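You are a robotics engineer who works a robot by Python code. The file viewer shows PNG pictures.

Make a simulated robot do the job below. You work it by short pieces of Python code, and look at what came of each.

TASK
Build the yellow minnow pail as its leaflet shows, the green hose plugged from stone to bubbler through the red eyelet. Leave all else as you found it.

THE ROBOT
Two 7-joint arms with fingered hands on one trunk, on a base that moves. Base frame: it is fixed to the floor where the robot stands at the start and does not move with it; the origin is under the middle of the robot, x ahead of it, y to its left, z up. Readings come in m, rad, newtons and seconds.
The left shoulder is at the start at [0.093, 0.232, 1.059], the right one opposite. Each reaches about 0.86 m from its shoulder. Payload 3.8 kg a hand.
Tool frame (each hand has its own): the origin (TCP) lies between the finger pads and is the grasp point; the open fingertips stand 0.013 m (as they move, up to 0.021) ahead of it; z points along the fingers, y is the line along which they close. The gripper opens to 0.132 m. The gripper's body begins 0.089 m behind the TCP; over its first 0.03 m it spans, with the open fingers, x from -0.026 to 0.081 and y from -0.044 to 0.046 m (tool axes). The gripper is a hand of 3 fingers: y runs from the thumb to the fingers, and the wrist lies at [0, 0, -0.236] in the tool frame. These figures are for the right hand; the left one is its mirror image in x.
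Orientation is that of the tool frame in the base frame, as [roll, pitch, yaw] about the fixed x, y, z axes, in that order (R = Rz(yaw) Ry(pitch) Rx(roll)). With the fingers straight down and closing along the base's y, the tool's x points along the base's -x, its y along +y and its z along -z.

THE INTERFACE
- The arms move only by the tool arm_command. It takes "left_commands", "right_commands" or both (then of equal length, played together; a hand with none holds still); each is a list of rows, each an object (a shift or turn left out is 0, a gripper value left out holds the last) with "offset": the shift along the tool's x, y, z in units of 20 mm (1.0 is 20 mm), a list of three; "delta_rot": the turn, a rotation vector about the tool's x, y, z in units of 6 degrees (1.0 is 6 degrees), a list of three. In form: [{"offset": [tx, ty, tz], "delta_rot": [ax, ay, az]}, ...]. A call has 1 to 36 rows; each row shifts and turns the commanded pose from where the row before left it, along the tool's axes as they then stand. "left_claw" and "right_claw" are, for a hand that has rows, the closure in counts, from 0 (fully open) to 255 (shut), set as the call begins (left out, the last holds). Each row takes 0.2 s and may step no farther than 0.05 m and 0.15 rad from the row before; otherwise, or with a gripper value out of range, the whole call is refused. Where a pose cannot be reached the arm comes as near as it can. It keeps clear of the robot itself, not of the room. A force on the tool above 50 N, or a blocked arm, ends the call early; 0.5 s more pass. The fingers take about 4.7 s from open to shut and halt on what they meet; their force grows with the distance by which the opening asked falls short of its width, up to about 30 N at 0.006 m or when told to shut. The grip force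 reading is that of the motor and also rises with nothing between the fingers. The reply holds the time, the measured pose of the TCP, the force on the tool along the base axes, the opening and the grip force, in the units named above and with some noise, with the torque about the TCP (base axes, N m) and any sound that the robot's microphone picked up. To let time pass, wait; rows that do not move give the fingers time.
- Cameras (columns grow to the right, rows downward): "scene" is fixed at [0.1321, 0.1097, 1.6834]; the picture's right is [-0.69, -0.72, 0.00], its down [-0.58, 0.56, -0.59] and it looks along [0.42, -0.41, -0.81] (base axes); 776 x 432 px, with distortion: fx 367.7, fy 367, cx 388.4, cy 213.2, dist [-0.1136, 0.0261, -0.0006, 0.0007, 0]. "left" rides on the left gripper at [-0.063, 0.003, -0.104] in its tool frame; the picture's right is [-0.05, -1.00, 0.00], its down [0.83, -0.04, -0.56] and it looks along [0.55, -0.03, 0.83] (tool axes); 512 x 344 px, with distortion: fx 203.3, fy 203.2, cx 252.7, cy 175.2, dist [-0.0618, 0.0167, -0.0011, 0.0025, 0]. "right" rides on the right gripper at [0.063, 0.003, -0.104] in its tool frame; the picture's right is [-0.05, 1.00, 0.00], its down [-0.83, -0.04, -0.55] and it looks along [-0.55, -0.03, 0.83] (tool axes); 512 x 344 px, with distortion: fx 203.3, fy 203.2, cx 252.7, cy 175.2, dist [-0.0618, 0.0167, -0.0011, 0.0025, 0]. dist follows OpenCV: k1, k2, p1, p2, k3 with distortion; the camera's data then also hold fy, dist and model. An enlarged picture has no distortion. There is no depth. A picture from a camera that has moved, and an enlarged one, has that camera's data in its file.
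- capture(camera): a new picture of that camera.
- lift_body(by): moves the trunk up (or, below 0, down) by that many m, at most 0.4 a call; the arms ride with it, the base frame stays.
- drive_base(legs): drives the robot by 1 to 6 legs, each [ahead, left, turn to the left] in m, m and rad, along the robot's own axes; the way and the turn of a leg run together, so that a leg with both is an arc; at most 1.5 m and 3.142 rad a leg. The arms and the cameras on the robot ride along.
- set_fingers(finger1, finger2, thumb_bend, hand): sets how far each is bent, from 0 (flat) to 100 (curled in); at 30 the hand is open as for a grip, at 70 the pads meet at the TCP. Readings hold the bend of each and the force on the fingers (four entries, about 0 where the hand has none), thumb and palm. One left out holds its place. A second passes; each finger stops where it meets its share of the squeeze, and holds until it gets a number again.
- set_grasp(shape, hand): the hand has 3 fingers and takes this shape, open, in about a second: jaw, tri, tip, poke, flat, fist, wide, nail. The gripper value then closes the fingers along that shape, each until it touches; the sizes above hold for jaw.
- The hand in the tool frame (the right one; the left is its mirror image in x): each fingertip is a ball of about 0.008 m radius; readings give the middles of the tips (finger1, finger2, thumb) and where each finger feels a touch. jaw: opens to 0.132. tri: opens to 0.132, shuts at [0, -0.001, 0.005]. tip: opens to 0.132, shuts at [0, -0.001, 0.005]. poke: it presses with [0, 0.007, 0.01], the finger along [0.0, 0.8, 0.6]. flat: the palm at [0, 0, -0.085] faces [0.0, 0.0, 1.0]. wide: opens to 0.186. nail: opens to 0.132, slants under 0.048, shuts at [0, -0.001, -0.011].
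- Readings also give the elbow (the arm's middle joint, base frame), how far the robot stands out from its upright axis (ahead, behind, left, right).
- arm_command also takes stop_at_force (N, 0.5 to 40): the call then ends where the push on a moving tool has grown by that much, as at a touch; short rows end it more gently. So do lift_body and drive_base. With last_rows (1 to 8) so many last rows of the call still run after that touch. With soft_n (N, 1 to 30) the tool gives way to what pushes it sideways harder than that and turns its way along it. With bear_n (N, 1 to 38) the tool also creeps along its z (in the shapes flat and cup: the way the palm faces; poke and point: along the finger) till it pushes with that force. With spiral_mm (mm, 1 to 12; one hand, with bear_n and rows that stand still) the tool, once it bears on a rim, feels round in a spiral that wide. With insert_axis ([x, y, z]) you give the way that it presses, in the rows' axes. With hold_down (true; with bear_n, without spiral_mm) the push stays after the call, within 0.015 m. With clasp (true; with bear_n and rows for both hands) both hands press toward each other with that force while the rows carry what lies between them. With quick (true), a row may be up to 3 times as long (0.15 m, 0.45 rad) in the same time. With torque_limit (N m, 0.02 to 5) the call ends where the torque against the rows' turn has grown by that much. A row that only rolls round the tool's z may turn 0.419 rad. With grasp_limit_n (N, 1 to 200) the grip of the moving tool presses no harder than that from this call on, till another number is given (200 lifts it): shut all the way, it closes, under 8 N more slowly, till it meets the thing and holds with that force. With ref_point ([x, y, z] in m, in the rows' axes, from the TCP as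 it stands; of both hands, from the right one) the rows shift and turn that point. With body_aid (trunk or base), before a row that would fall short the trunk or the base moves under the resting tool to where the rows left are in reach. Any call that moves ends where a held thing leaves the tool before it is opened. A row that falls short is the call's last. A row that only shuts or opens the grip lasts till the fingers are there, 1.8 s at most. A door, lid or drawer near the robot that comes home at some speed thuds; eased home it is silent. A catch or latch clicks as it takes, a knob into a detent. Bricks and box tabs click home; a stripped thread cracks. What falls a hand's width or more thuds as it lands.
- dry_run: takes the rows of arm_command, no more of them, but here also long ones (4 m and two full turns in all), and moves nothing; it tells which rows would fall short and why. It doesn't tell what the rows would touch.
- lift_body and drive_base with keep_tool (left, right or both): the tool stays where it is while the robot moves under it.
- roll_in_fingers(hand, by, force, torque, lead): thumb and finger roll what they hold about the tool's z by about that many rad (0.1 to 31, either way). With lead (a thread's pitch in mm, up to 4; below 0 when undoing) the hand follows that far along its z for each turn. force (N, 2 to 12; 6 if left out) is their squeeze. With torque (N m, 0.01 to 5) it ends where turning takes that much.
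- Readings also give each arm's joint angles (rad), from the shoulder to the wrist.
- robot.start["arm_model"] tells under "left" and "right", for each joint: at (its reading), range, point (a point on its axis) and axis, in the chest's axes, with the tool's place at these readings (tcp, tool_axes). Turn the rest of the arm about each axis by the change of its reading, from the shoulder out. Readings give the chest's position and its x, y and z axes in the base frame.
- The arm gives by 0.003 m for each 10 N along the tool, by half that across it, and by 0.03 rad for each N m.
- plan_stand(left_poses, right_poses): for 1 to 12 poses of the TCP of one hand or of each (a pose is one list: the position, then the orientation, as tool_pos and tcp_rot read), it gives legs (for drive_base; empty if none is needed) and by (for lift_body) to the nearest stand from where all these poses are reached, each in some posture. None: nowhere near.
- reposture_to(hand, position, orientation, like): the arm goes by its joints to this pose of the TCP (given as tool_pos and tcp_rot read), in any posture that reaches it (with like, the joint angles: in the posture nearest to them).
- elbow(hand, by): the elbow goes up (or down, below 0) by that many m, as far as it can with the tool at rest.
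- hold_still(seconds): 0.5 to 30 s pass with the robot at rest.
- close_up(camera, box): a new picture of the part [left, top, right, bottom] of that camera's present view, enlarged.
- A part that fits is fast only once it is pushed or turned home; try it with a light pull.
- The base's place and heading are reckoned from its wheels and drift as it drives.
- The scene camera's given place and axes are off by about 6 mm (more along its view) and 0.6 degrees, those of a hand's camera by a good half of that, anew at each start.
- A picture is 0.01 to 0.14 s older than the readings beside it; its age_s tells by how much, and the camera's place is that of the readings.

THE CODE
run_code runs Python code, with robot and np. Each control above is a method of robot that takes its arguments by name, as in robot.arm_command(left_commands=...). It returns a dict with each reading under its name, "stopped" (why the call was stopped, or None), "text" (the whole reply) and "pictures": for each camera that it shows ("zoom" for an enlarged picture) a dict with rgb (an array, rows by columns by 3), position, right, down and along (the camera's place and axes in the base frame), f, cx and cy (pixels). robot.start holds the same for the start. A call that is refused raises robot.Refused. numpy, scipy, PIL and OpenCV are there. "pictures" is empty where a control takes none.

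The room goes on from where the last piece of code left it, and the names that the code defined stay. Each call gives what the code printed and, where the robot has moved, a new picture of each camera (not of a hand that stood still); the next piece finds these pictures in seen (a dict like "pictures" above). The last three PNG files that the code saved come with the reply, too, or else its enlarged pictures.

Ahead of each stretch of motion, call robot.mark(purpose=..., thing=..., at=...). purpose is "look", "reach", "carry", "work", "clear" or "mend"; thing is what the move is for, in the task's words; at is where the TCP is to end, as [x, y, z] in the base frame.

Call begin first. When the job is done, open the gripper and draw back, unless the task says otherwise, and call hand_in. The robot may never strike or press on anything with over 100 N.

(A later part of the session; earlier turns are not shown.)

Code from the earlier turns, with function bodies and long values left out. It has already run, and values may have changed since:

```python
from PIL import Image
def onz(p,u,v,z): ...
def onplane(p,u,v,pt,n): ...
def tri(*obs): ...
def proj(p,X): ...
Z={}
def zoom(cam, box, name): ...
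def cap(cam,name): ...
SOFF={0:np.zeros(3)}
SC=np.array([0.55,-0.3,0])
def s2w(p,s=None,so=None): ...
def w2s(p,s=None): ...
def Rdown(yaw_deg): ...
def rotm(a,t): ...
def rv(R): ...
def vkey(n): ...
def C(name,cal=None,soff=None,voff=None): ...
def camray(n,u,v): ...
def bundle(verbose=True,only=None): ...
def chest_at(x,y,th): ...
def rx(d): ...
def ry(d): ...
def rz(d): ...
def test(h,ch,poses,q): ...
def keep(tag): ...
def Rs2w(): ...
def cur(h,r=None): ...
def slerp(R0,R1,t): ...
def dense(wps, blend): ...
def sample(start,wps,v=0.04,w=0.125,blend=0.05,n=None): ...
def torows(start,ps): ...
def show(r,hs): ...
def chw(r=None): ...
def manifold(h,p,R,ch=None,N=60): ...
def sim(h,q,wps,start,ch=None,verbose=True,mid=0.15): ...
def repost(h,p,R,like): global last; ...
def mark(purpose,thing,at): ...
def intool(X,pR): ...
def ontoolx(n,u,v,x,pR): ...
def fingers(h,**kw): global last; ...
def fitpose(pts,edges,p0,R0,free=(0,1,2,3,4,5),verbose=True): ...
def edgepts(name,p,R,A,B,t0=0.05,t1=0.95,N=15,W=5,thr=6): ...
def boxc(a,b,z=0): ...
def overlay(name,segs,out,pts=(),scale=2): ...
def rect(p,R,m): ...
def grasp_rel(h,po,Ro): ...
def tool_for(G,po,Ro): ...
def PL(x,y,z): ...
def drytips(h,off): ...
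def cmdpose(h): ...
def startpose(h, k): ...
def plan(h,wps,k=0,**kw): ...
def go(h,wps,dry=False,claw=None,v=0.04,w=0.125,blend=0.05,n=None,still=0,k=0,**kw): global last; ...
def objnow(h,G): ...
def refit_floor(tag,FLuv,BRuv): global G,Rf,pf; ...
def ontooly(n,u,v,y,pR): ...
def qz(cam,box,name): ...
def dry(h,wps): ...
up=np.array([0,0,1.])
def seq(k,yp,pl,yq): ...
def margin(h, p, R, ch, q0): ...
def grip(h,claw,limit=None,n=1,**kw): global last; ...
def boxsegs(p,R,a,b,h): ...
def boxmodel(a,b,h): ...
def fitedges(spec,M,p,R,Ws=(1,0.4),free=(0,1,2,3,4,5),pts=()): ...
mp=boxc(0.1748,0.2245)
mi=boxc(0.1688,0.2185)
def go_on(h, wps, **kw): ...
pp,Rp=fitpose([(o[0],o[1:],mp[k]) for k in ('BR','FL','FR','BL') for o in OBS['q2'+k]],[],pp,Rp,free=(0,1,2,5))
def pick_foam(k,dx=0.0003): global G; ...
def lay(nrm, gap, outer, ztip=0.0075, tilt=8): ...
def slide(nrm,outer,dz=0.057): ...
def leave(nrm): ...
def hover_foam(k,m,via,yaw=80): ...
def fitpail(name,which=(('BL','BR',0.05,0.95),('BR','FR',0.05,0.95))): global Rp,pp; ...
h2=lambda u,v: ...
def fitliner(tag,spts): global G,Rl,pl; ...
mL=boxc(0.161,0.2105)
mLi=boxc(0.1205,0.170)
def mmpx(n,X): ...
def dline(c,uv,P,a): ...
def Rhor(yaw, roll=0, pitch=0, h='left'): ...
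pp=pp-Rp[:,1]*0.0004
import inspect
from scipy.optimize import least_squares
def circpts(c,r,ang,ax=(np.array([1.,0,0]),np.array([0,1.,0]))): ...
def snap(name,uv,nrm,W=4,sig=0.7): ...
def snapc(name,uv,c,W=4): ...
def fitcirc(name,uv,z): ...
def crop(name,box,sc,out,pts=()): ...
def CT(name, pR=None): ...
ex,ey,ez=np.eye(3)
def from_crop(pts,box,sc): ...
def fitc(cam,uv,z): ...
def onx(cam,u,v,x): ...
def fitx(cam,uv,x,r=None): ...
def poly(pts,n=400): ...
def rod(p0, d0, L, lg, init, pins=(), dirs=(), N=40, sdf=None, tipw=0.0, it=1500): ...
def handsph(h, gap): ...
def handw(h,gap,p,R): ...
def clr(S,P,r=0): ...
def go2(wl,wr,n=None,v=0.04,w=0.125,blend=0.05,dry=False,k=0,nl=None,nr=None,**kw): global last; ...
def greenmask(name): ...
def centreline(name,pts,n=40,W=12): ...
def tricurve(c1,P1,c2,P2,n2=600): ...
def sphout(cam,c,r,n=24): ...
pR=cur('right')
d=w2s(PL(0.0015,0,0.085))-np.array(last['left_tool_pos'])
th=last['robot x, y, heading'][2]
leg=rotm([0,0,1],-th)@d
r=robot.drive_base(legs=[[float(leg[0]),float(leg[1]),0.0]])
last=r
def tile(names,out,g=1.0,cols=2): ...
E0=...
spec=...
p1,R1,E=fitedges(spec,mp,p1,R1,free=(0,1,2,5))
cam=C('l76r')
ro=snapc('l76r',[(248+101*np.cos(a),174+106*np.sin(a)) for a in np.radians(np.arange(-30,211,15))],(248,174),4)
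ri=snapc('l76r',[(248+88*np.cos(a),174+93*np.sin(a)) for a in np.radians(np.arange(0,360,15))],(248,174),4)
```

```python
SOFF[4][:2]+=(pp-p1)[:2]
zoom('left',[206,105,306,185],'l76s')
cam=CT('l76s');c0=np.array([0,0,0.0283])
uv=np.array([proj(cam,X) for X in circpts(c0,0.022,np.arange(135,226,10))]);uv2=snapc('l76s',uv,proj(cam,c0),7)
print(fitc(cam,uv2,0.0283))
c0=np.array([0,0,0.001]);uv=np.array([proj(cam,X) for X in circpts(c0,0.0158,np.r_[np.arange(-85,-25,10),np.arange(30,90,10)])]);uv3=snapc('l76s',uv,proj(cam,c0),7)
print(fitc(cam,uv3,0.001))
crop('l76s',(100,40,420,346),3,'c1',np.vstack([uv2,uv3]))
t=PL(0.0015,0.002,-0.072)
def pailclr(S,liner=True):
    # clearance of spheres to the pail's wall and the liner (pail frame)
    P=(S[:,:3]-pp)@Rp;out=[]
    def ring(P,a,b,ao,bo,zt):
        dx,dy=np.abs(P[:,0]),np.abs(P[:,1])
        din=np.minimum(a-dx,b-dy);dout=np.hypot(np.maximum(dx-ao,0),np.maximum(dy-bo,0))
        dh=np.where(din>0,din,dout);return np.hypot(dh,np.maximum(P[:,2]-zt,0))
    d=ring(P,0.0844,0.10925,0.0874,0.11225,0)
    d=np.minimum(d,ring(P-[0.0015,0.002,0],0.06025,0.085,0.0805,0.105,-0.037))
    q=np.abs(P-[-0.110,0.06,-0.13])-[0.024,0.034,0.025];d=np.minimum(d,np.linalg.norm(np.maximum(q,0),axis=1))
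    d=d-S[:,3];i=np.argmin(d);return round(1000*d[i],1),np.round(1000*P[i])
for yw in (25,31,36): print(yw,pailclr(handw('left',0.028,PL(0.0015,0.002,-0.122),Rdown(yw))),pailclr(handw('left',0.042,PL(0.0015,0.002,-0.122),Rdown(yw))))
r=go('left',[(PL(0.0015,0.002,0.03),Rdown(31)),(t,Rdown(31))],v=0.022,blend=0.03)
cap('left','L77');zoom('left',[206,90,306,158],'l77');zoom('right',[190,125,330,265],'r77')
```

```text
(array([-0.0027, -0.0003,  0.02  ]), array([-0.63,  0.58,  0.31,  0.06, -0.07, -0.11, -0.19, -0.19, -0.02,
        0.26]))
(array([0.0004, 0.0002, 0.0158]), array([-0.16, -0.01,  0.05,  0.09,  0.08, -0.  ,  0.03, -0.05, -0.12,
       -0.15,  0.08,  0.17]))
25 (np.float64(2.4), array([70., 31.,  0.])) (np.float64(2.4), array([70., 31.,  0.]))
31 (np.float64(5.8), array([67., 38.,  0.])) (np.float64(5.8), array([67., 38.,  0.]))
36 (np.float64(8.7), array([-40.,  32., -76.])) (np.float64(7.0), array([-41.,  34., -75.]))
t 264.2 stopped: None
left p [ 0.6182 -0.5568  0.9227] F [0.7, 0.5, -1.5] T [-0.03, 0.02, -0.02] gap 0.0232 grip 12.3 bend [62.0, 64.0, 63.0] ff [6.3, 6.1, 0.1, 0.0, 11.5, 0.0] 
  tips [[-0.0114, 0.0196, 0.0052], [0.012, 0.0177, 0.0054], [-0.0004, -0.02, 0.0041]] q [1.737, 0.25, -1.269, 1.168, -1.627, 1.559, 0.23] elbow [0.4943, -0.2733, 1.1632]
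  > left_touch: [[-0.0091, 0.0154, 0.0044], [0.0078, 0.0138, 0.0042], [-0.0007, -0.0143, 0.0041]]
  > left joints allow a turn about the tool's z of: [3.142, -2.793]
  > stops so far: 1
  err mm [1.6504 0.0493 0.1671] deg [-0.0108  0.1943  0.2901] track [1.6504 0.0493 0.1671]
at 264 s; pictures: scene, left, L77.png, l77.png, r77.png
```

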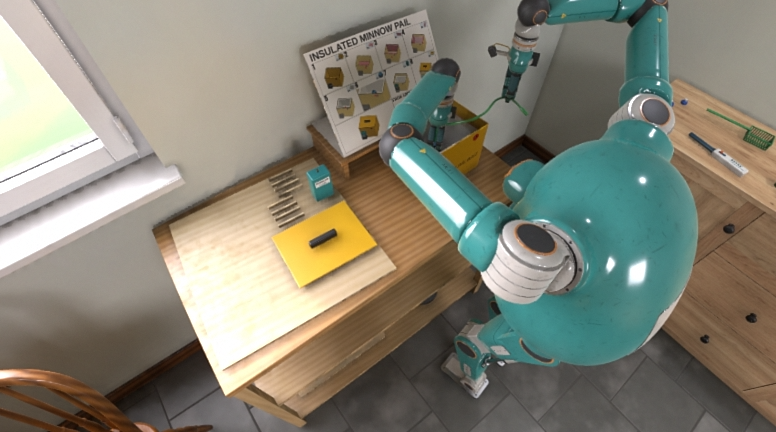

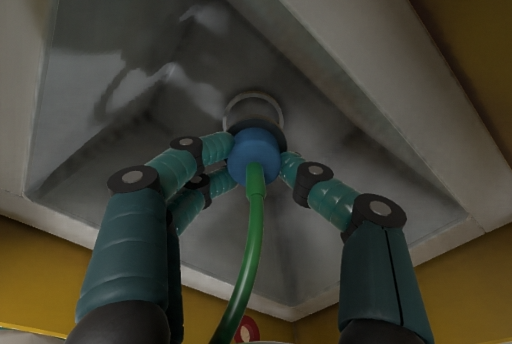

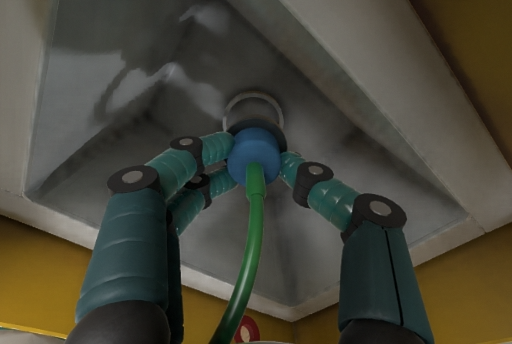

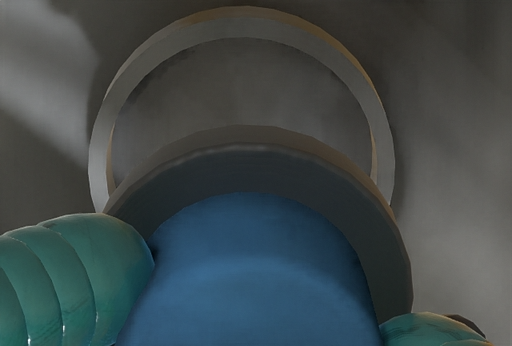

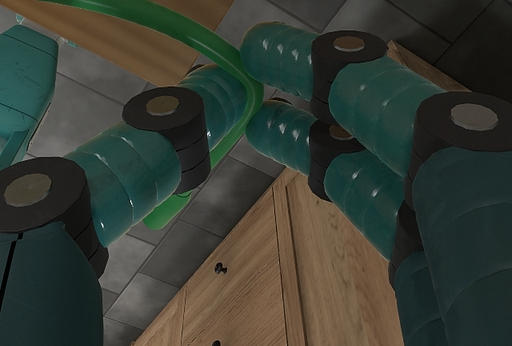

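```python
ri2=snapc('l77',[(107,175),(108,145),(117,115),(137,84),(165,60),(200,44),(240,38),(280,43),(318,59),(347,85),(366,116)],(243,168),3)
ro2=snapc('l77',[(93,200),(88,175),(89,145),(395,160),(395,185),(392,135)],(243,168),3)
def ringres(a):
    r=[]
    for nm,I,O in (('l76r',ri,ro),('l77',ri2,ro2)):
        for uv,rad in ((I,a[3]),(O,a[4])):
            X=np.array([onz(C(nm),u,v,a[2])[:2] for u,v in uv]);r+=list(1000*(np.linalg.norm(X-a[:2],axis=1)-rad))
    return r
s=least_squares(ringres,[0.616,-0.556,0.851,0.0236,0.0268],loss='soft_l1',f_scale=0.2);print(s.x,np.std(s.fun),1000*Rp.T@(s.x[:3]-pp))
cp=cmdpose('left')
for z in (0.846,0.851,0.856):
    a=fitc(CT('l77'),ri2,cp[0][2]-z)[0];print(z,1000*a, 1000*fitc(C('l76r'),ri,z)[0][2])
print(cp[0],cur('left')[0])
for uv in ((23,196),(472,217),(293,306)): print(1000*Rp.T@(onz(C('L77'),*uv,pp[2]-0.037)-pp))
crop('l77',(70,0,420,240),3,'c1',np.vstack([ri2,ro2]))
```

```text
[ 0.6179 -0.5552  0.8586  0.023   0.0261] 0.1838653740893243 [   2.7525    3.7461 -135.9231]
0.846 [ 1.7653  0.7646 24.3076] 23.947331917929063
0.851 [-0.0269  0.8627 23.6248] 23.58902711313566
0.856 [-1.8191  0.9608 22.942 ] 23.230722308342088
[ 0.6166 -0.5572  0.9222] [ 0.6182 -0.5568  0.9227]
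[-60.8672  89.2057 -37.    ]
[ 62.0846 -86.3997 -37.    ]
[-58.8925 -83.5698 -37.    ]
at 264 s; pictures: scene, c1.png
```

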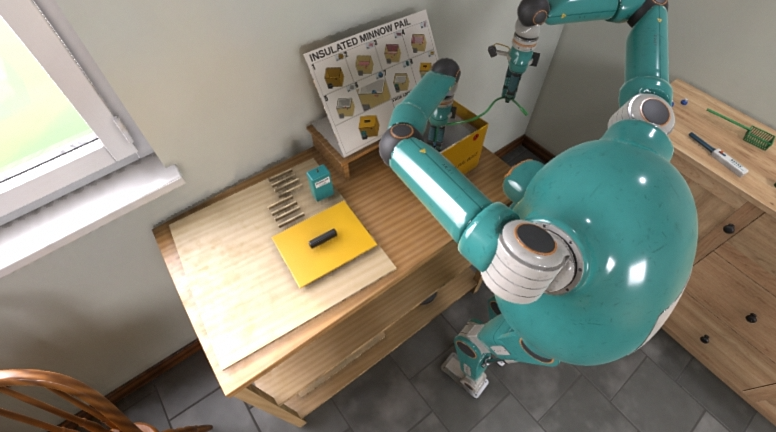

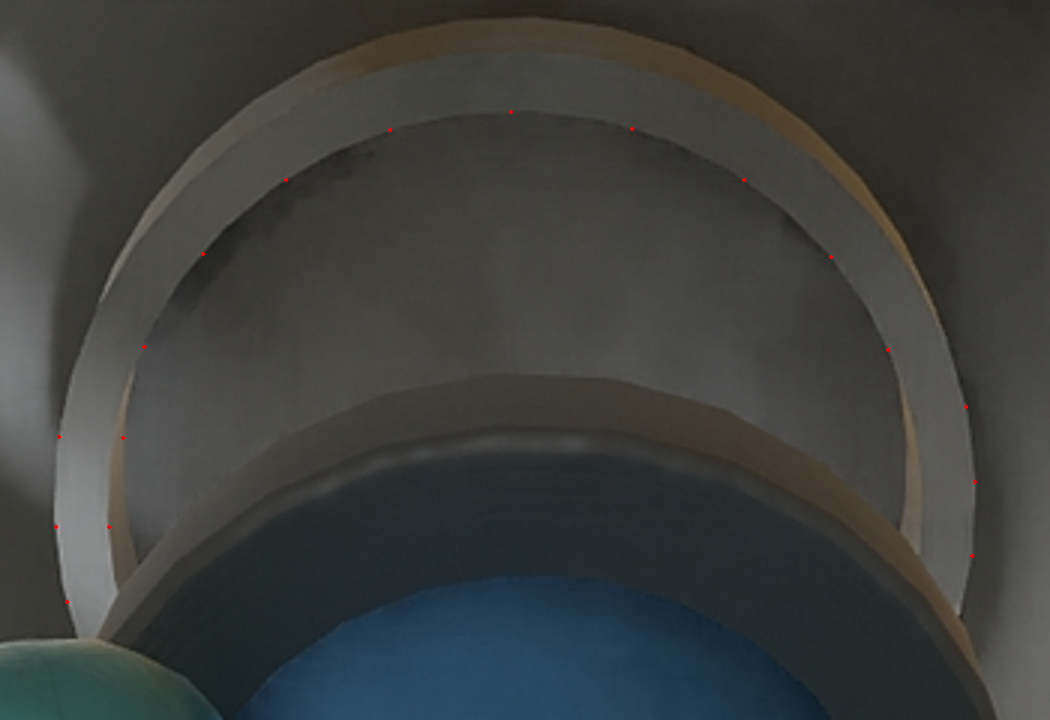

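```python
cp=cmdpose('left')
c_=cp[0]+cp[1]@np.array([-0.0008,0.0007,0])
r=go('left',[(c_-0.02*up,Rdown(34)),(c_-0.030*up,Rdown(34))],v=0.005,blend=0.005,stop_at_force=2.5)
zoom('left',[206,100,306,168],'l78')
```

```text
t 266.2 stopped: None
left p [ 0.6164 -0.5558  0.8921] F [-0.1, -0.7, -1.0] T [-0.02, -0.01, 0.0] gap 0.0231 grip 12.1 bend [62.0, 64.0, 63.0] ff [6.4, 5.6, 0.1, 0.0, 11.3, 0.0] 
  tips [[-0.0129, 0.0211, 0.0046], [0.012, 0.0177, 0.0054], [-0.0004, -0.02, 0.0041]] q [1.693, 0.236, -1.3, 1.161, -1.66, 1.515, 0.272] elbow [0.498, -0.27, 1.1482]
  > left_touch: [[-0.0095, 0.0159, 0.0055], [0.0071, 0.0142, 0.0044], [-0.0012, -0.0136, 0.0034]]
  > left joints allow a turn about the tool's z of: [3.142, -2.793]
  > stops so far: 1
  err mm [-0.4893  0.3662 -0.1334] deg [ 0.1708  0.1149 -0.1314] track [-0.4893  0.3662 -0.1334]
at 266 s; pictures: scene, left, l78.png
```

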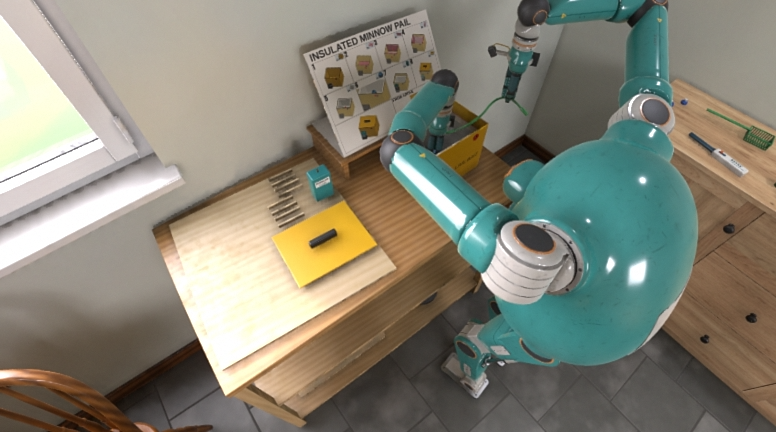

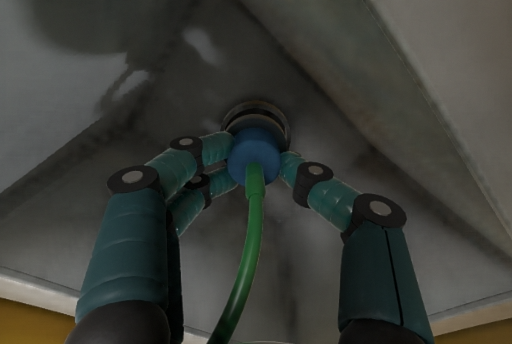

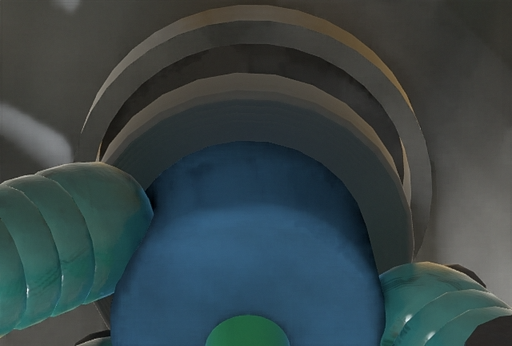

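```python
ri3=snapc('l78',[(101,145),(116,112),(141,82),(172,61),(210,48),(250,44),(290,49),(327,65),(360,88),(385,115),(401,145)],(253,195),3)
ro3=snapc('l78',[(78,155),(81,135),(428,150),(432,185),(429,220),(420,250)],(253,195),3)
sb3=snapc('l78',[(135,112),(165,92),(200,79),(240,73),(280,75),(320,88),(355,110)],(256,220),3)
cp=cmdpose('left')
for z in (0.848,0.851,0.854):
    print(z,1000*fitc(CT('l78'),ri3,cp[0][2]-z)[0],1000*fitc(CT('l78'),ro3,cp[0][2]-z)[0])
for z in (0.0275,0.0285,0.0295): print('stone',z,1000*fitc(CT('l78'),sb3,z)[0],1000*onz(CT('l78'),*sb3[3],z))
crop('l78',(70,0,440,260),3,'c1',np.vstack([ri3,ro3,sb3]))
```

```text
0.848 [ 2.365  -0.5398 24.2694] [ 2.4682 -0.7776 27.6011]
0.851 [ 1.0398 -0.4411 23.77  ] [ 1.1409 -0.6741 27.0332]
0.854 [-0.2853 -0.3424 23.2706] [-0.1864 -0.5705 26.4652]
stone 0.0275 [-0.9904  0.3816 21.8557] [-22.7593   2.2387  27.5   ]
stone 0.0285 [-0.5181  0.3516 22.0248] [-22.4555   2.2231  28.5   ]
stone 0.0295 [-0.0459  0.3216 22.1939] [-22.1516   2.2074  29.5   ]
at 266 s; pictures: scene, c1.png
```

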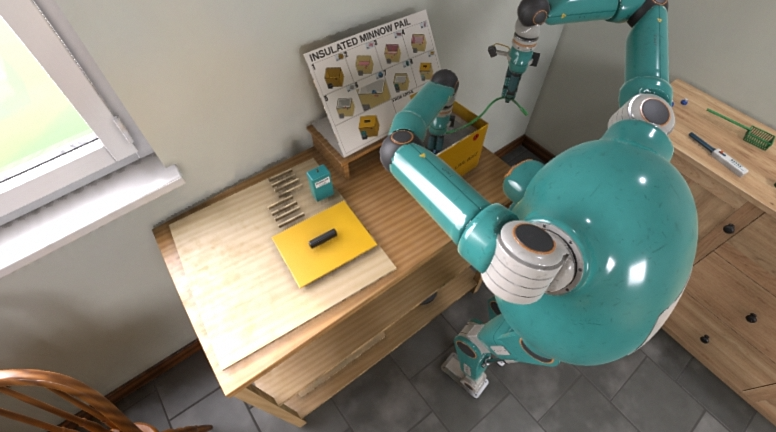

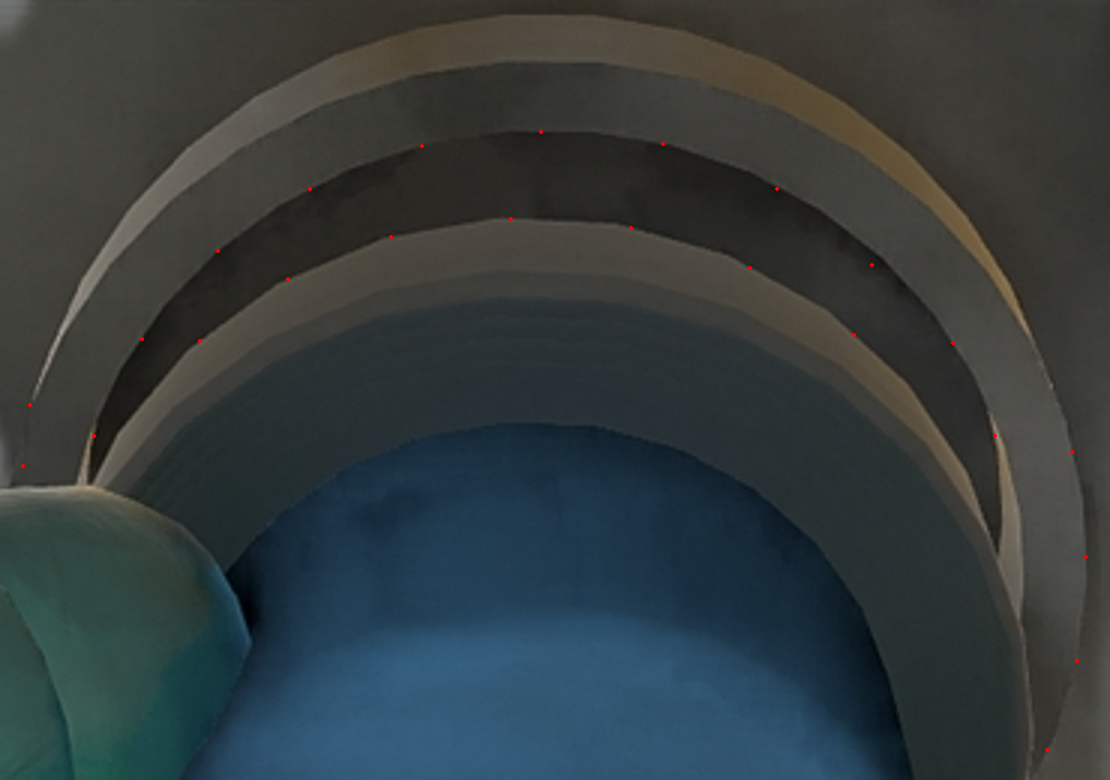

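```python
rows=[{'offset':[0.035,-0.03,0.2]},{'offset':[0,0,0.2]}]+[{'offset':[0,0,0.1]}]*8
r=robot.arm_command(left_commands=rows,stop_at_force=2.0);last=r;show(r,['left']);print(cmdpose('left')[0])
zoom('left',[206,105,306,173],'l79');tile(['l79'],'t1',0.7,1)
```

```text
t 268.7 stopped: stopped in row 10 (left hand): the force on the tool changed by as much as was asked; the commanded pose now lies on the row's line, as far along as the tool got
left p [ 0.6168 -0.5567  0.8738] F [-0.2, 0.1, -0.1] T [-0.02, -0.03, 0.04] gap 0.0233 grip 11.8 bend [62.0, 64.0, 63.0] ff [6.9, 5.8, 0.0, 0.0, 12.0, 0.1] 
  tips [[-0.0129, 0.0211, 0.0046], [0.012, 0.0177, 0.0054], [-0.0004, -0.02, 0.0041]] q [1.669, 0.218, -1.319, 1.141, -1.677, 1.487, 0.267] elbow [0.4934, -0.2745, 1.137]
  > left_touch: [[-0.0087, 0.0162, 0.0049], [0.0069, 0.014, 0.0048], [-0.0014, -0.0141, 0.0037]]
  > left joints allow a turn about the tool's z of: [3.142, -2.793]
  > stops so far: 1
  > stopped in row 10 (left hand): the force on the tool changed by as much as was asked; the commanded pose now lies on the row's line, as far along as the tool got
[ 0.6164 -0.5574  0.873 ]
tile 512 346
at 269 s; pictures: scene, left, l79.png, t1.png
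```

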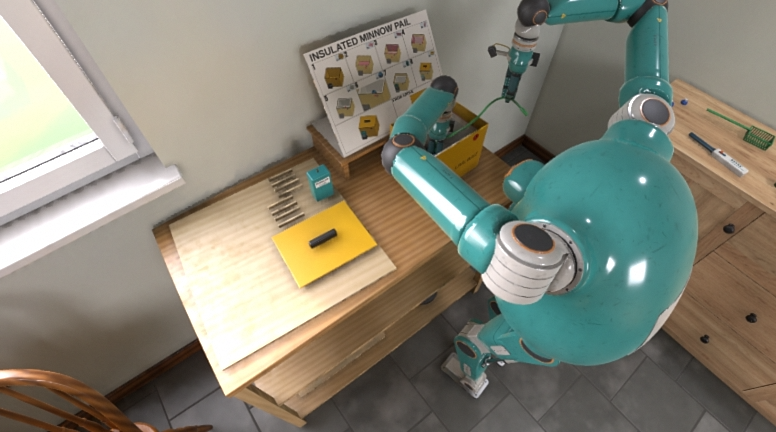

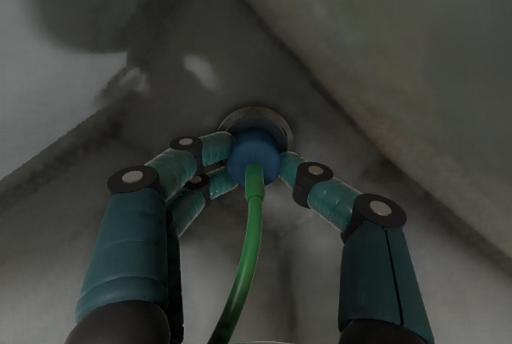

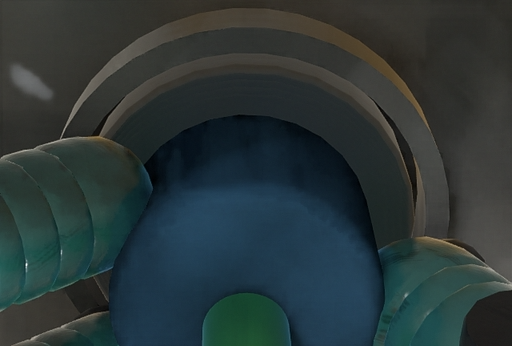

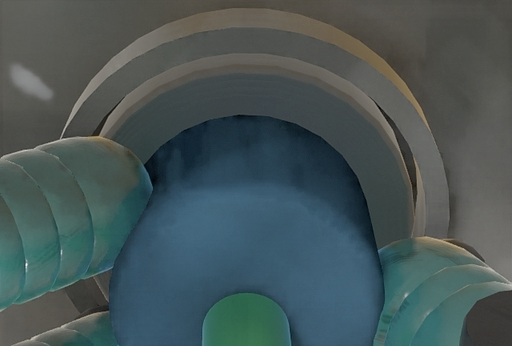

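```python
zoom('scene',[295,158,365,204],'s79b');zoom('right',[35,0,135,68],'r79p')
tile(['r75p','r79p'],'t1',0.6,2)
c=C('l75b')
print('nip',onz(c,380,167,0.9384),onz(c,355,168,0.9268))
for nm,(u,v,z) in dict(FLb=(72,157,0.83),BLb=(165,57,0.83),FRb=(140,271,0.83),FL=(238,136,0.925),BL=(384,2,0.925),BR=(463,192,0.925),FR=(314,309,0.925)).items(): print(nm,onz(c,u,v,z))
```

```text
tile 512 346
nip [ 0.76   -0.2278  0.9384] [ 0.7613 -0.2297  0.9268]
FLb [ 0.7466 -0.1996  0.83  ]
BLb [ 0.7827 -0.2037  0.83  ]
FRb [ 0.7374 -0.2499  0.83  ]
FL [ 0.7489 -0.199   0.925 ]
BL [ 0.7842 -0.205   0.925 ]
BR [ 0.7752 -0.2599  0.925 ]
FR [ 0.7369 -0.2531  0.925 ]
at 269 s; pictures: s79b.png, r79p.png, t1.png
```

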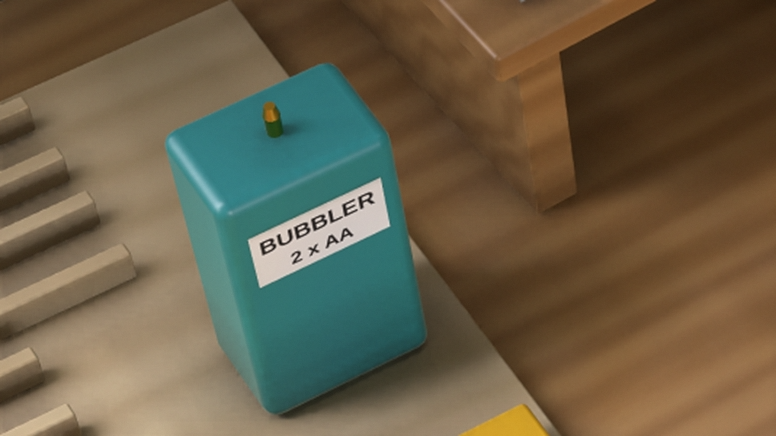

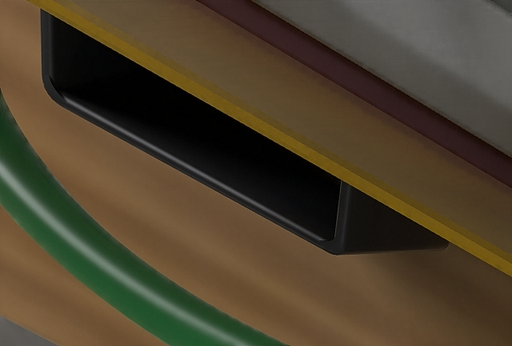

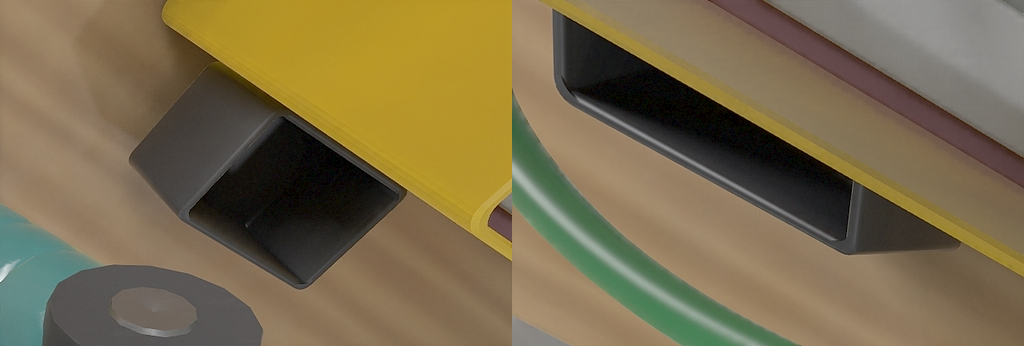

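```python
def inP(X): return np.round(1000*Rp.T@(X-pp),1)
for nm,a,b in (('FLi',(189,213),(50,84)),('FRi',(304,284),(335,242))):
    X_,e_=tri((C('r75p'),*a),(C('r79p'),*b));print(nm,inP(X_),e_)
for z in (0.889,0.892):
    print(z,[inP(onz(C('r75p'),*uv,z)) for uv in ((189,213),(283,115),(400,193),(304,284))])
print('rim corner',inP(onz(C('r75p'),470,222,pp[2])),'floor corner',inP(onplane(C('r75p'),246,226,PL(-0.13,0,0),Rp[:,0])),inP(onplane(C('r75p'),128,160,PL(-0.132,0,0),Rp[:,0])))
print('nip',tri((C('l75b'),380,167),(C('s79b'),269,105)),tri((C('l75b'),355,168),(C('s79b'),276,132)))
for nm,a,b in (('labTL',(206,166),(248,240)),('labTR',(272,291),(381,178)),('labBL',(163,166),(260,288)),('labBR',(230,283),(389,227))): print(nm,tri((C('l75b'),*a),(C('s79b'),*b)))
```

```text
FLi [-131.5   91.6 -101.7] [0.0016, 0.0016]
FRi [-132.4   31.4 -103.5] [0.0016, 0.0016]
0.889 [array([-133.6,   88.3, -105.5]), array([ -91.8,   87.7, -105.5]), array([ -92. ,   29.3, -105.5]), array([-134.4,   28.8, -105.5])]
0.892 [array([-133.2,   90.5, -102.5]), array([ -91.8,   90. , -102.5]), array([ -91.9,   32.1, -102.5]), array([-133.9,   31.7, -102.5])]
rim corner [-87.3 110.7   0. ] floor corner [-130.    51.7 -123.3] [-132.   108.2 -126.3]
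nip (array([ 0.7584, -0.2256,  0.9426]), [0.0003, 0.0003]) (array([ 0.7595, -0.227 ,  0.9303]), [0.0006, 0.0006])
labTL (array([ 0.7434, -0.2017,  0.9154]), [0.0005, 0.0005])
labTR (array([ 0.7358, -0.2447,  0.9151]), [0.0003, 0.0003])
labBL (array([ 0.7438, -0.2018,  0.8929]), [0.0003, 0.0003])
labBR (array([ 0.7361, -0.2447,  0.8935]), [0.0007, 0.0007])
at 269 s; pictures: none, as the robot has not moved
```

```python
cp=cmdpose('left')
mark('clear','air stone',cp[0]+0.11*up)
r=grip('left',180,limit=200)
r=go('left',[(cp[0]+0.11*up,cp[1])],v=0.022)
cap('left','L80');zoom('left',[206,70,306,138],'l80');tile(['l80'],'t1',0.7,1)
```

```text
t 269.9 stopped: None
left p [ 0.617  -0.5566  0.8737] F [0.0, -0.2, -0.7] T [0.04, 0.0, -0.02] gap 0.0382 grip 0.1 bend [58.0, 58.0, 59.0] ff [0.1, 0.1, 0.0, 0.1, 0.0, 0.1] 
  tips [[-0.0121, 0.0286, 0.0058], [0.0119, 0.0268, 0.0055], [-0.0002, -0.0281, 0.0041]] q [1.669, 0.218, -1.319, 1.141, -1.677, 1.487, 0.265] elbow [0.4934, -0.2745, 1.137]
  > left_mean force: [-0.2, 0.09, 0.47]
  > right_mean force: [-0.07, -0.14, -0.07]
  > left joints allow a turn about the tool's z of: [3.142, -2.793]
  > stops so far: 1
t 271.8 stopped: None
left p [ 0.6173 -0.558   0.9813] F [-0.6, 0.1, 0.1] T [0.02, 0.02, 0.01] gap 0.038 grip 0.1 bend [58.0, 58.0, 59.0] ff [0.1, 0.0, 0.0, 0.1, 0.1, 0.0] 
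  tips [[-0.0121, 0.0286, 0.0058], [0.0119, 0.0268, 0.0055], [-0.0002, -0.0281, 0.0041]] q [1.829, 0.274, -1.218, 1.169, -1.56, 1.639, 0.279] elbow [0.4965, -0.2739, 1.1989]
  > left joints allow a turn about the tool's z of: [3.142, -2.618]
  > stops so far: 1
  err mm [ 0.9235 -0.6399 -1.7338] deg [ 0.1838  0.1016 -0.1348] track [ 0.9235 -0.6399 -1.7338]
tile 512 346
at 272 s; pictures: scene, left, L80.png, l80.png, t1.png
```

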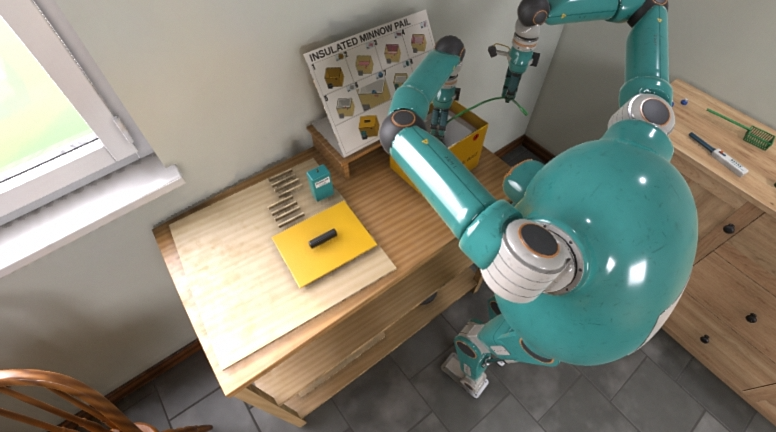

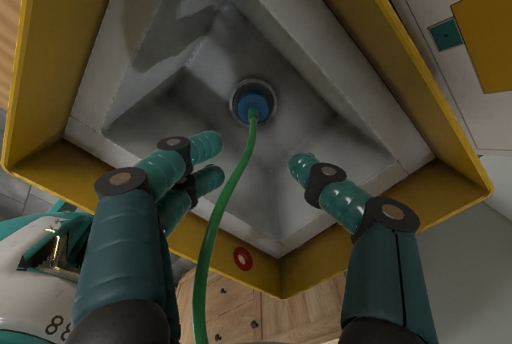

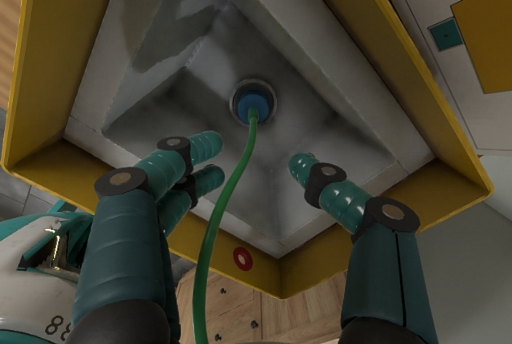

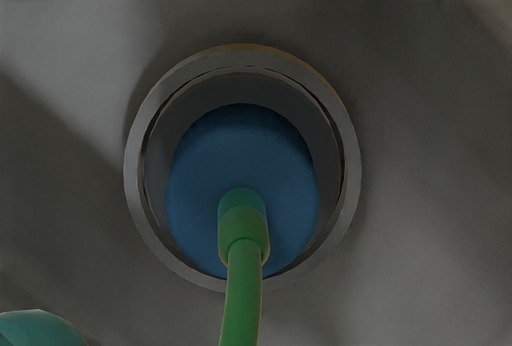

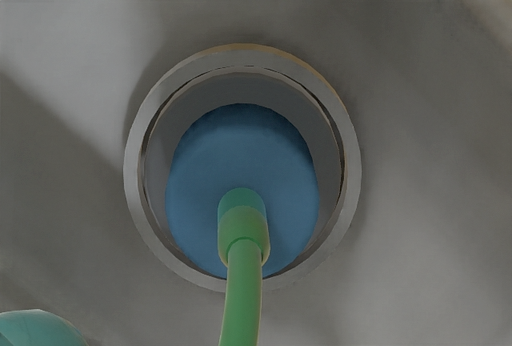

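```python
zoom('left',[215,242,305,303],'l80e')
bc=np.array([0.7586,-0.2266,0.929]);RB=Rhor(-10,0,65)
padB=bc-0.020*up-0.001*(rz(-10)@ex);gB=padB-0.005*RB[:,2]
cp=cmdpose('left')
wps=[(cp[0]+np.array([0.008,0.015,0.055]),Rdown(30)),(np.array([0.665,-0.39,1.04]),Rhor(8,0,75)),(gB-0.085*RB[:,2],RB),(gB-0.045*RB[:,2],RB)]
sim('left',np.array(last['left_joint angles']),wps+[(gB,RB)],cp,chw())
ps=go('left',wps,dry=True,blend=0.04);print([pailclr(handw('left',min(0.08,0.04+0.0056*i),*x))[0] for i,x in enumerate(ps)])
mark('reach','bubbler',gB)
r=go('left',wps,blend=0.04,claw=105)
cap('left','L81');zoom('left',[196,90,316,190],'l81');zoom('scene',[400,90,540,205],'s81')
```

```text
[ 0.625 -0.542  1.037] [ 1.94  0.34 -1.23  1.16 -1.45  1.68  0.18] 0.0 elbow [ 0.5  -0.27  1.24]
   [ 0.665 -0.39   1.04 ] [ 1.92  0.82 -1.38  1.65 -1.57  1.49 -0.19] 0.0 elbow [ 0.48 -0.13  1.27]
   [ 0.72  -0.22   0.991] [ 1.7   1.25 -1.42  1.75 -1.7   1.11 -0.81] 0.0 elbow [0.4  0.   1.24]
   [ 0.737 -0.223  0.954] [ 1.64  1.18 -1.45  1.68 -1.75  1.05 -0.81] 0.0 elbow [ 0.42 -0.01  1.22]
   [ 0.756 -0.226  0.914] [ 1.59  1.1  -1.47  1.57 -1.79  0.99 -0.83] 0.0 elbow [ 0.43 -0.02  1.2 ]
13 rows every row is in reach
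left fingertips at the last pose, as now bent (base frame): [[0.752, -0.184, 0.954], [0.73, -0.181, 0.945], [0.731, -0.237, 0.951]]
[np.float64(40.1), np.float64(55.2), np.float64(32.5), np.float64(27.0), np.float64(37.4), np.float64(28.8), np.float64(40.1), np.float64(63.9), np.float64(95.1), np.float64(126.6), np.float64(158.4), np.float64(169.4), np.float64(167.9)]
t 274.9 stopped: None
left p [ 0.7385 -0.2212  0.9537] F [0.0, -0.3, -0.2] T [0.04, -0.01, 0.03] gap 0.0772 grip 0.1 bend [46.0, 47.0, 47.0] ff [0.0, 0.1, 0.0, 0.0, 0.0, 0.0] 
  tips [[-0.0125, 0.0473, 0.0065], [0.0118, 0.0468, 0.0048], [0.0005, -0.0469, 0.0036]] q [1.463, 1.141, -1.182, 1.663, -1.845, 1.189, -0.855] elbow [0.4119, 0.0062, 1.1839]
  > left joints allow a turn about the tool's z of: [2.094, -4.538]
  > stops so far: 1
  err mm [ 1.7043  1.5991 -0.6154] deg [ 0.1359 -0.0047 -0.0251] track [ 1.7043  1.5991 -0.6154]
at 275 s; pictures: scene, left, L81.png, l81.png, s81.png
```

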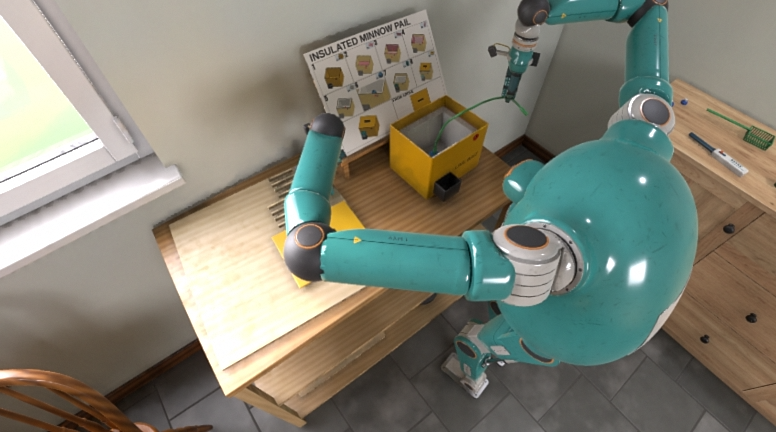

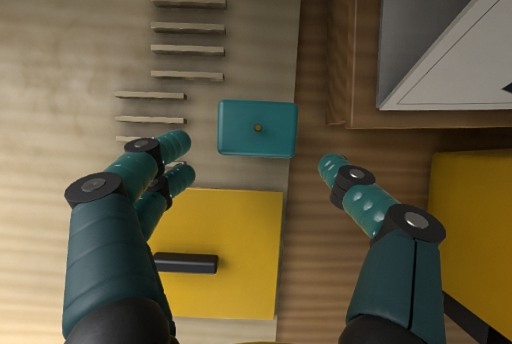

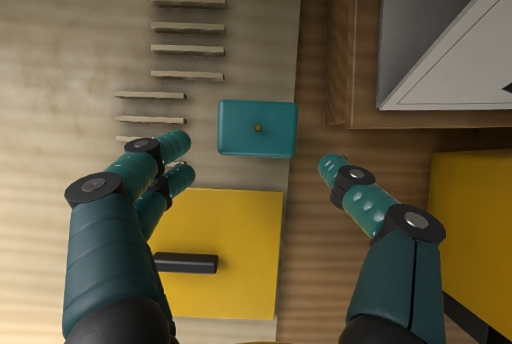

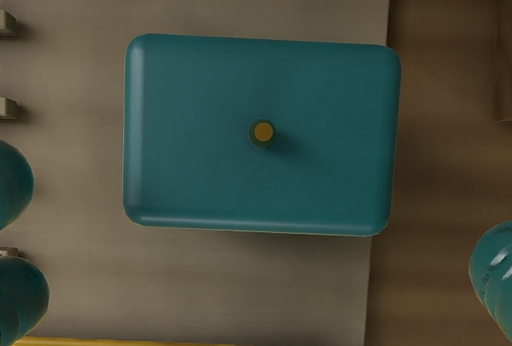

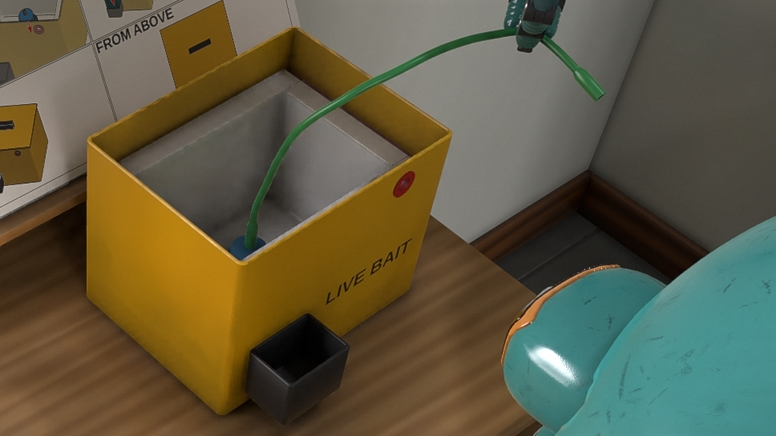

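```python
cp=cmdpose('left');cam=CT('l81',cp)
q_=[onz(cam,u,v,0.925) for u,v in ((150,33),(385,45),(140,227),(375,236),(125,60),(123,200),(402,70),(390,215))]
for x in q_: print(x)
cen=onz(cam,262,134,0.929);print(cen,np.degrees(np.arctan2(*(q_[0]-q_[1])[[1,0]]))-90,np.degrees(np.arctan2(*(q_[2]-q_[3])[[1,0]]))-90)
print(inP(onz(C('s81'),254,349,0.892)),inP(onz(C('s81'),290,382,0.892)),inP(onz(C('s81'),346,346,0.892)),inP(onz(C('s81'),309,317,0.892)),inP(onplane(C('s81'),285,425,PL(-0.135,0,0),Rp[:,0])))
padB=cen-0.020*up-0.001*(rz(-10)@ex);gB=padB-0.005*RB[:,2]
r=go('left',[(gB-0.02*RB[:,2],RB),(gB,RB)],v=0.013,blend=0.01,claw=120)
zoom('left',[186,115,326,215],'l82')
```

```text
[ 0.7836 -0.2088  0.925 ]
[ 0.7751 -0.2563  0.925 ]
[ 0.7449 -0.2007  0.925 ]
[ 0.7364 -0.2502  0.925 ]
[ 0.779  -0.2029  0.925 ]
[ 0.751 -0.198  0.925]
[ 0.7697 -0.2593  0.925 ]
[ 0.7404 -0.2538  0.925 ]
[ 0.7604 -0.2287  0.929 ] -10.109591162185666 -9.830003987719678
[ -91.4   89.6 -102.5] [-132.8   91.5 -102.5] [-134.5   32.5 -102.5] [ -94.9   33.  -102.5] [-135.    90.2 -154.4]
t 276.3 stopped: None
left p [ 0.758  -0.2267  0.914 ] F [0.4, -1.5, 0.0] T [-0.03, 0.0, 0.03] gap 0.0694 grip 0.1 bend [49.0, 49.0, 49.0] ff [0.0, 0.1, 0.0, 0.0, 0.0, 0.0] 
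  tips [[-0.0119, 0.0428, 0.0059], [0.0116, 0.0426, 0.0046], [0.0002, -0.0436, 0.0041]] q [1.419, 1.058, -1.21, 1.56, -1.897, 1.124, -0.874] elbow [0.4231, -0.0091, 1.1575]
  > left joints allow a turn about the tool's z of: [2.094, -4.538]
  > stops so far: 1
  err mm [0.6011 1.4533 0.4685] deg [ 0.1359 -0.0046  0.0894] track [0.6011 1.4533 0.4685]
at 276 s; pictures: scene, left, l82.png
```

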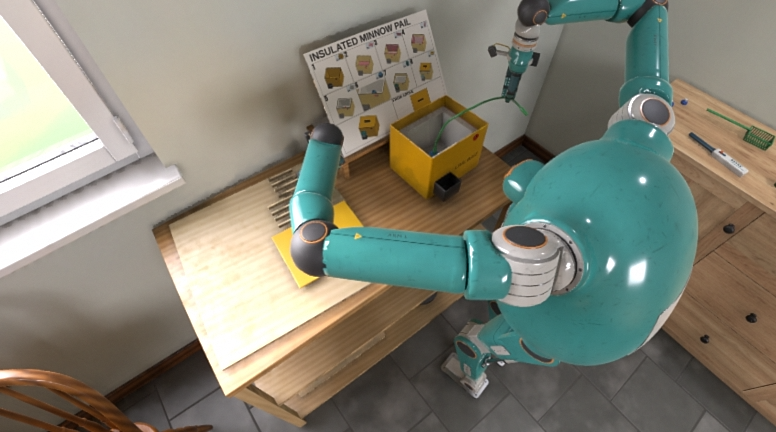

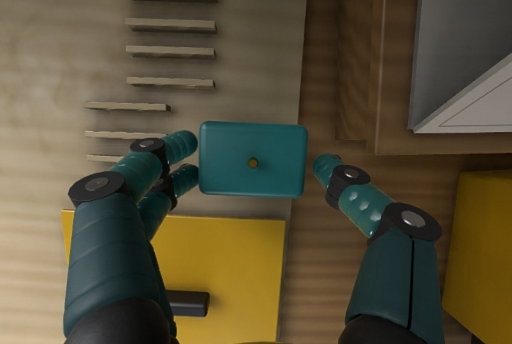

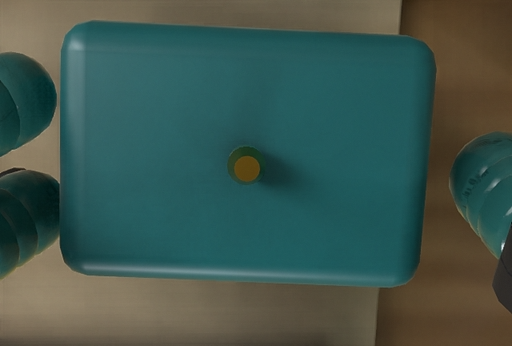

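```python
r=grip('left',255,limit=12)
zoom('left',[186,115,326,215],'l83')
cp=cmdpose('left')
```

```text
t 277.6 stopped: None
left p [ 0.7585 -0.2265  0.9142] F [1.0, -0.7, 0.8] T [0.0, 0.02, -0.04] gap 0.0532 grip 11.9 bend [54.0, 54.0, 54.0] ff [5.2, 5.3, 0.0, 0.0, 10.2, 0.0] 
  tips [[-0.0109, 0.0347, 0.0057], [0.0122, 0.035, 0.0046], [-0.0009, -0.0349, 0.0038]] q [1.421, 1.058, -1.21, 1.559, -1.897, 1.124, -0.874] elbow [0.4231, -0.0091, 1.1575]
  > left_mean force: [0.2, 0.15, -0.1]
  > left_touch: [[-0.0124, 0.029, 0.0054], [0.0106, 0.0292, 0.0046], [-0.0004, -0.0293, 0.0043]]
  > right_mean force: [-0.14, -0.05, -0.24]
  > left joints allow a turn about the tool's z of: [2.094, -4.538]
  > stops so far: 1
at 278 s; pictures: scene, left, l83.png
```

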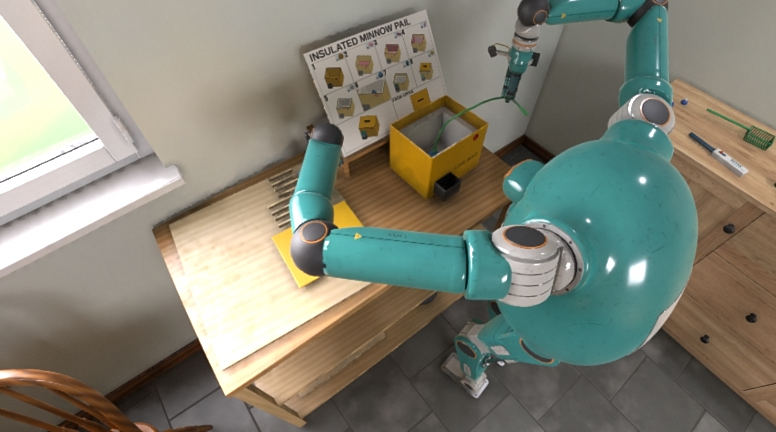

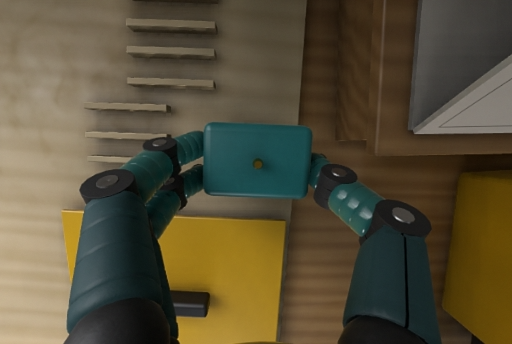

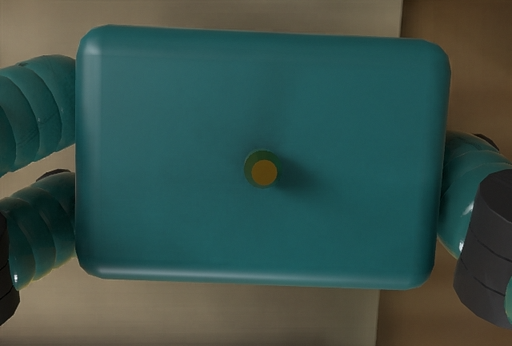

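```python
topB=onz(CT('l83',cp),261,167,0.929);print(topB)
GB=grasp_rel('left',topB,rz(-10));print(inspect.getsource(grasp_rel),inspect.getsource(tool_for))
GBp=cp[1].T@(topB-cp[0]);GBR=cp[1].T@rz(-10)
def toolB(top,yaw):
    R=rz(yaw)@GBR.T;return (top-R@GBp,R)
def bubsph(p,R):
    P=np.array([[x,y,z] for x in (-0.0155,0,0.0155) for y in (-0.0245,0,0.0245) for z in np.linspace(-0.004,-0.097,8)])
    return np.c_[(p+R@GBp)+P@(R@GBR).T,np.full(len(P),0.004)]
hov=PL(-0.1125,0.061,-0.1025+0.1015+0.010)
wps=[toolB(topB+np.array([-0.005,0,0.045]),-10),toolB(np.array([0.55,-0.345,1.005]),-12),toolB(PL(-0.127,0.14,0.012),-8),toolB(PL(-0.120,0.075,0.012),-4.2),toolB(hov,-4.2)]
sim('left',np.array(last['left_joint angles']),wps+[toolB(hov-0.06*up,-4.2)],cp,chw())
go('left',wps+[toolB(hov-0.06*up,-4.2)],dry=True,v=0.03,blend=0.04)
ps=go('left',wps,dry=True,v=0.03,blend=0.04);print([(float(pailclr(handw('left',0.055,*x))[0]),float(pailclr(bubsph(*x))[0])) for x in ps])
```

```text
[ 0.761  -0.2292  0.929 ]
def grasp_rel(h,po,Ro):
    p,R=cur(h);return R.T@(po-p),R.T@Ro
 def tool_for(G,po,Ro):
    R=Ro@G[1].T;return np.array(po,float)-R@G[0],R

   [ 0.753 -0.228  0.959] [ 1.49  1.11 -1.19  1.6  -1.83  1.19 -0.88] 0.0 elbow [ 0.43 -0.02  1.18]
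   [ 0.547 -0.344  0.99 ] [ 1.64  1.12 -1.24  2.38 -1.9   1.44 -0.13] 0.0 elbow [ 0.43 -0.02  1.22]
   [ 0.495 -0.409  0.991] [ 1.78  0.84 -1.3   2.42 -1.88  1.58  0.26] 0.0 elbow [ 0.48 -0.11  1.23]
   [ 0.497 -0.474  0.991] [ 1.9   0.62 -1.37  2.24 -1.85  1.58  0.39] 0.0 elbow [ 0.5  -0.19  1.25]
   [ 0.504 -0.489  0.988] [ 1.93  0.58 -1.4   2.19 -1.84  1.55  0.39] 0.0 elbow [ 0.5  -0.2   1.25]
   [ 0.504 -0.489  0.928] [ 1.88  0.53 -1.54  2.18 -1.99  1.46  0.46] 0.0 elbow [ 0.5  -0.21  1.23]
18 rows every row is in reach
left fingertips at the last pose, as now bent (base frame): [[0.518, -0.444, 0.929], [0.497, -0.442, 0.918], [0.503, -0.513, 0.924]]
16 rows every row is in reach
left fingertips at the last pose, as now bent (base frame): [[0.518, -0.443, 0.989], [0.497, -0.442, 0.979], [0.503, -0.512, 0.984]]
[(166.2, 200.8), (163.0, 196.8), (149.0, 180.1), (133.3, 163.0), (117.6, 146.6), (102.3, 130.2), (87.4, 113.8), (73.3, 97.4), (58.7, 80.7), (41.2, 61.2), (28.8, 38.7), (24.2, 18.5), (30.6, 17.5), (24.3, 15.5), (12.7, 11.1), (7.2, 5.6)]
at 278 s; pictures: scene
```

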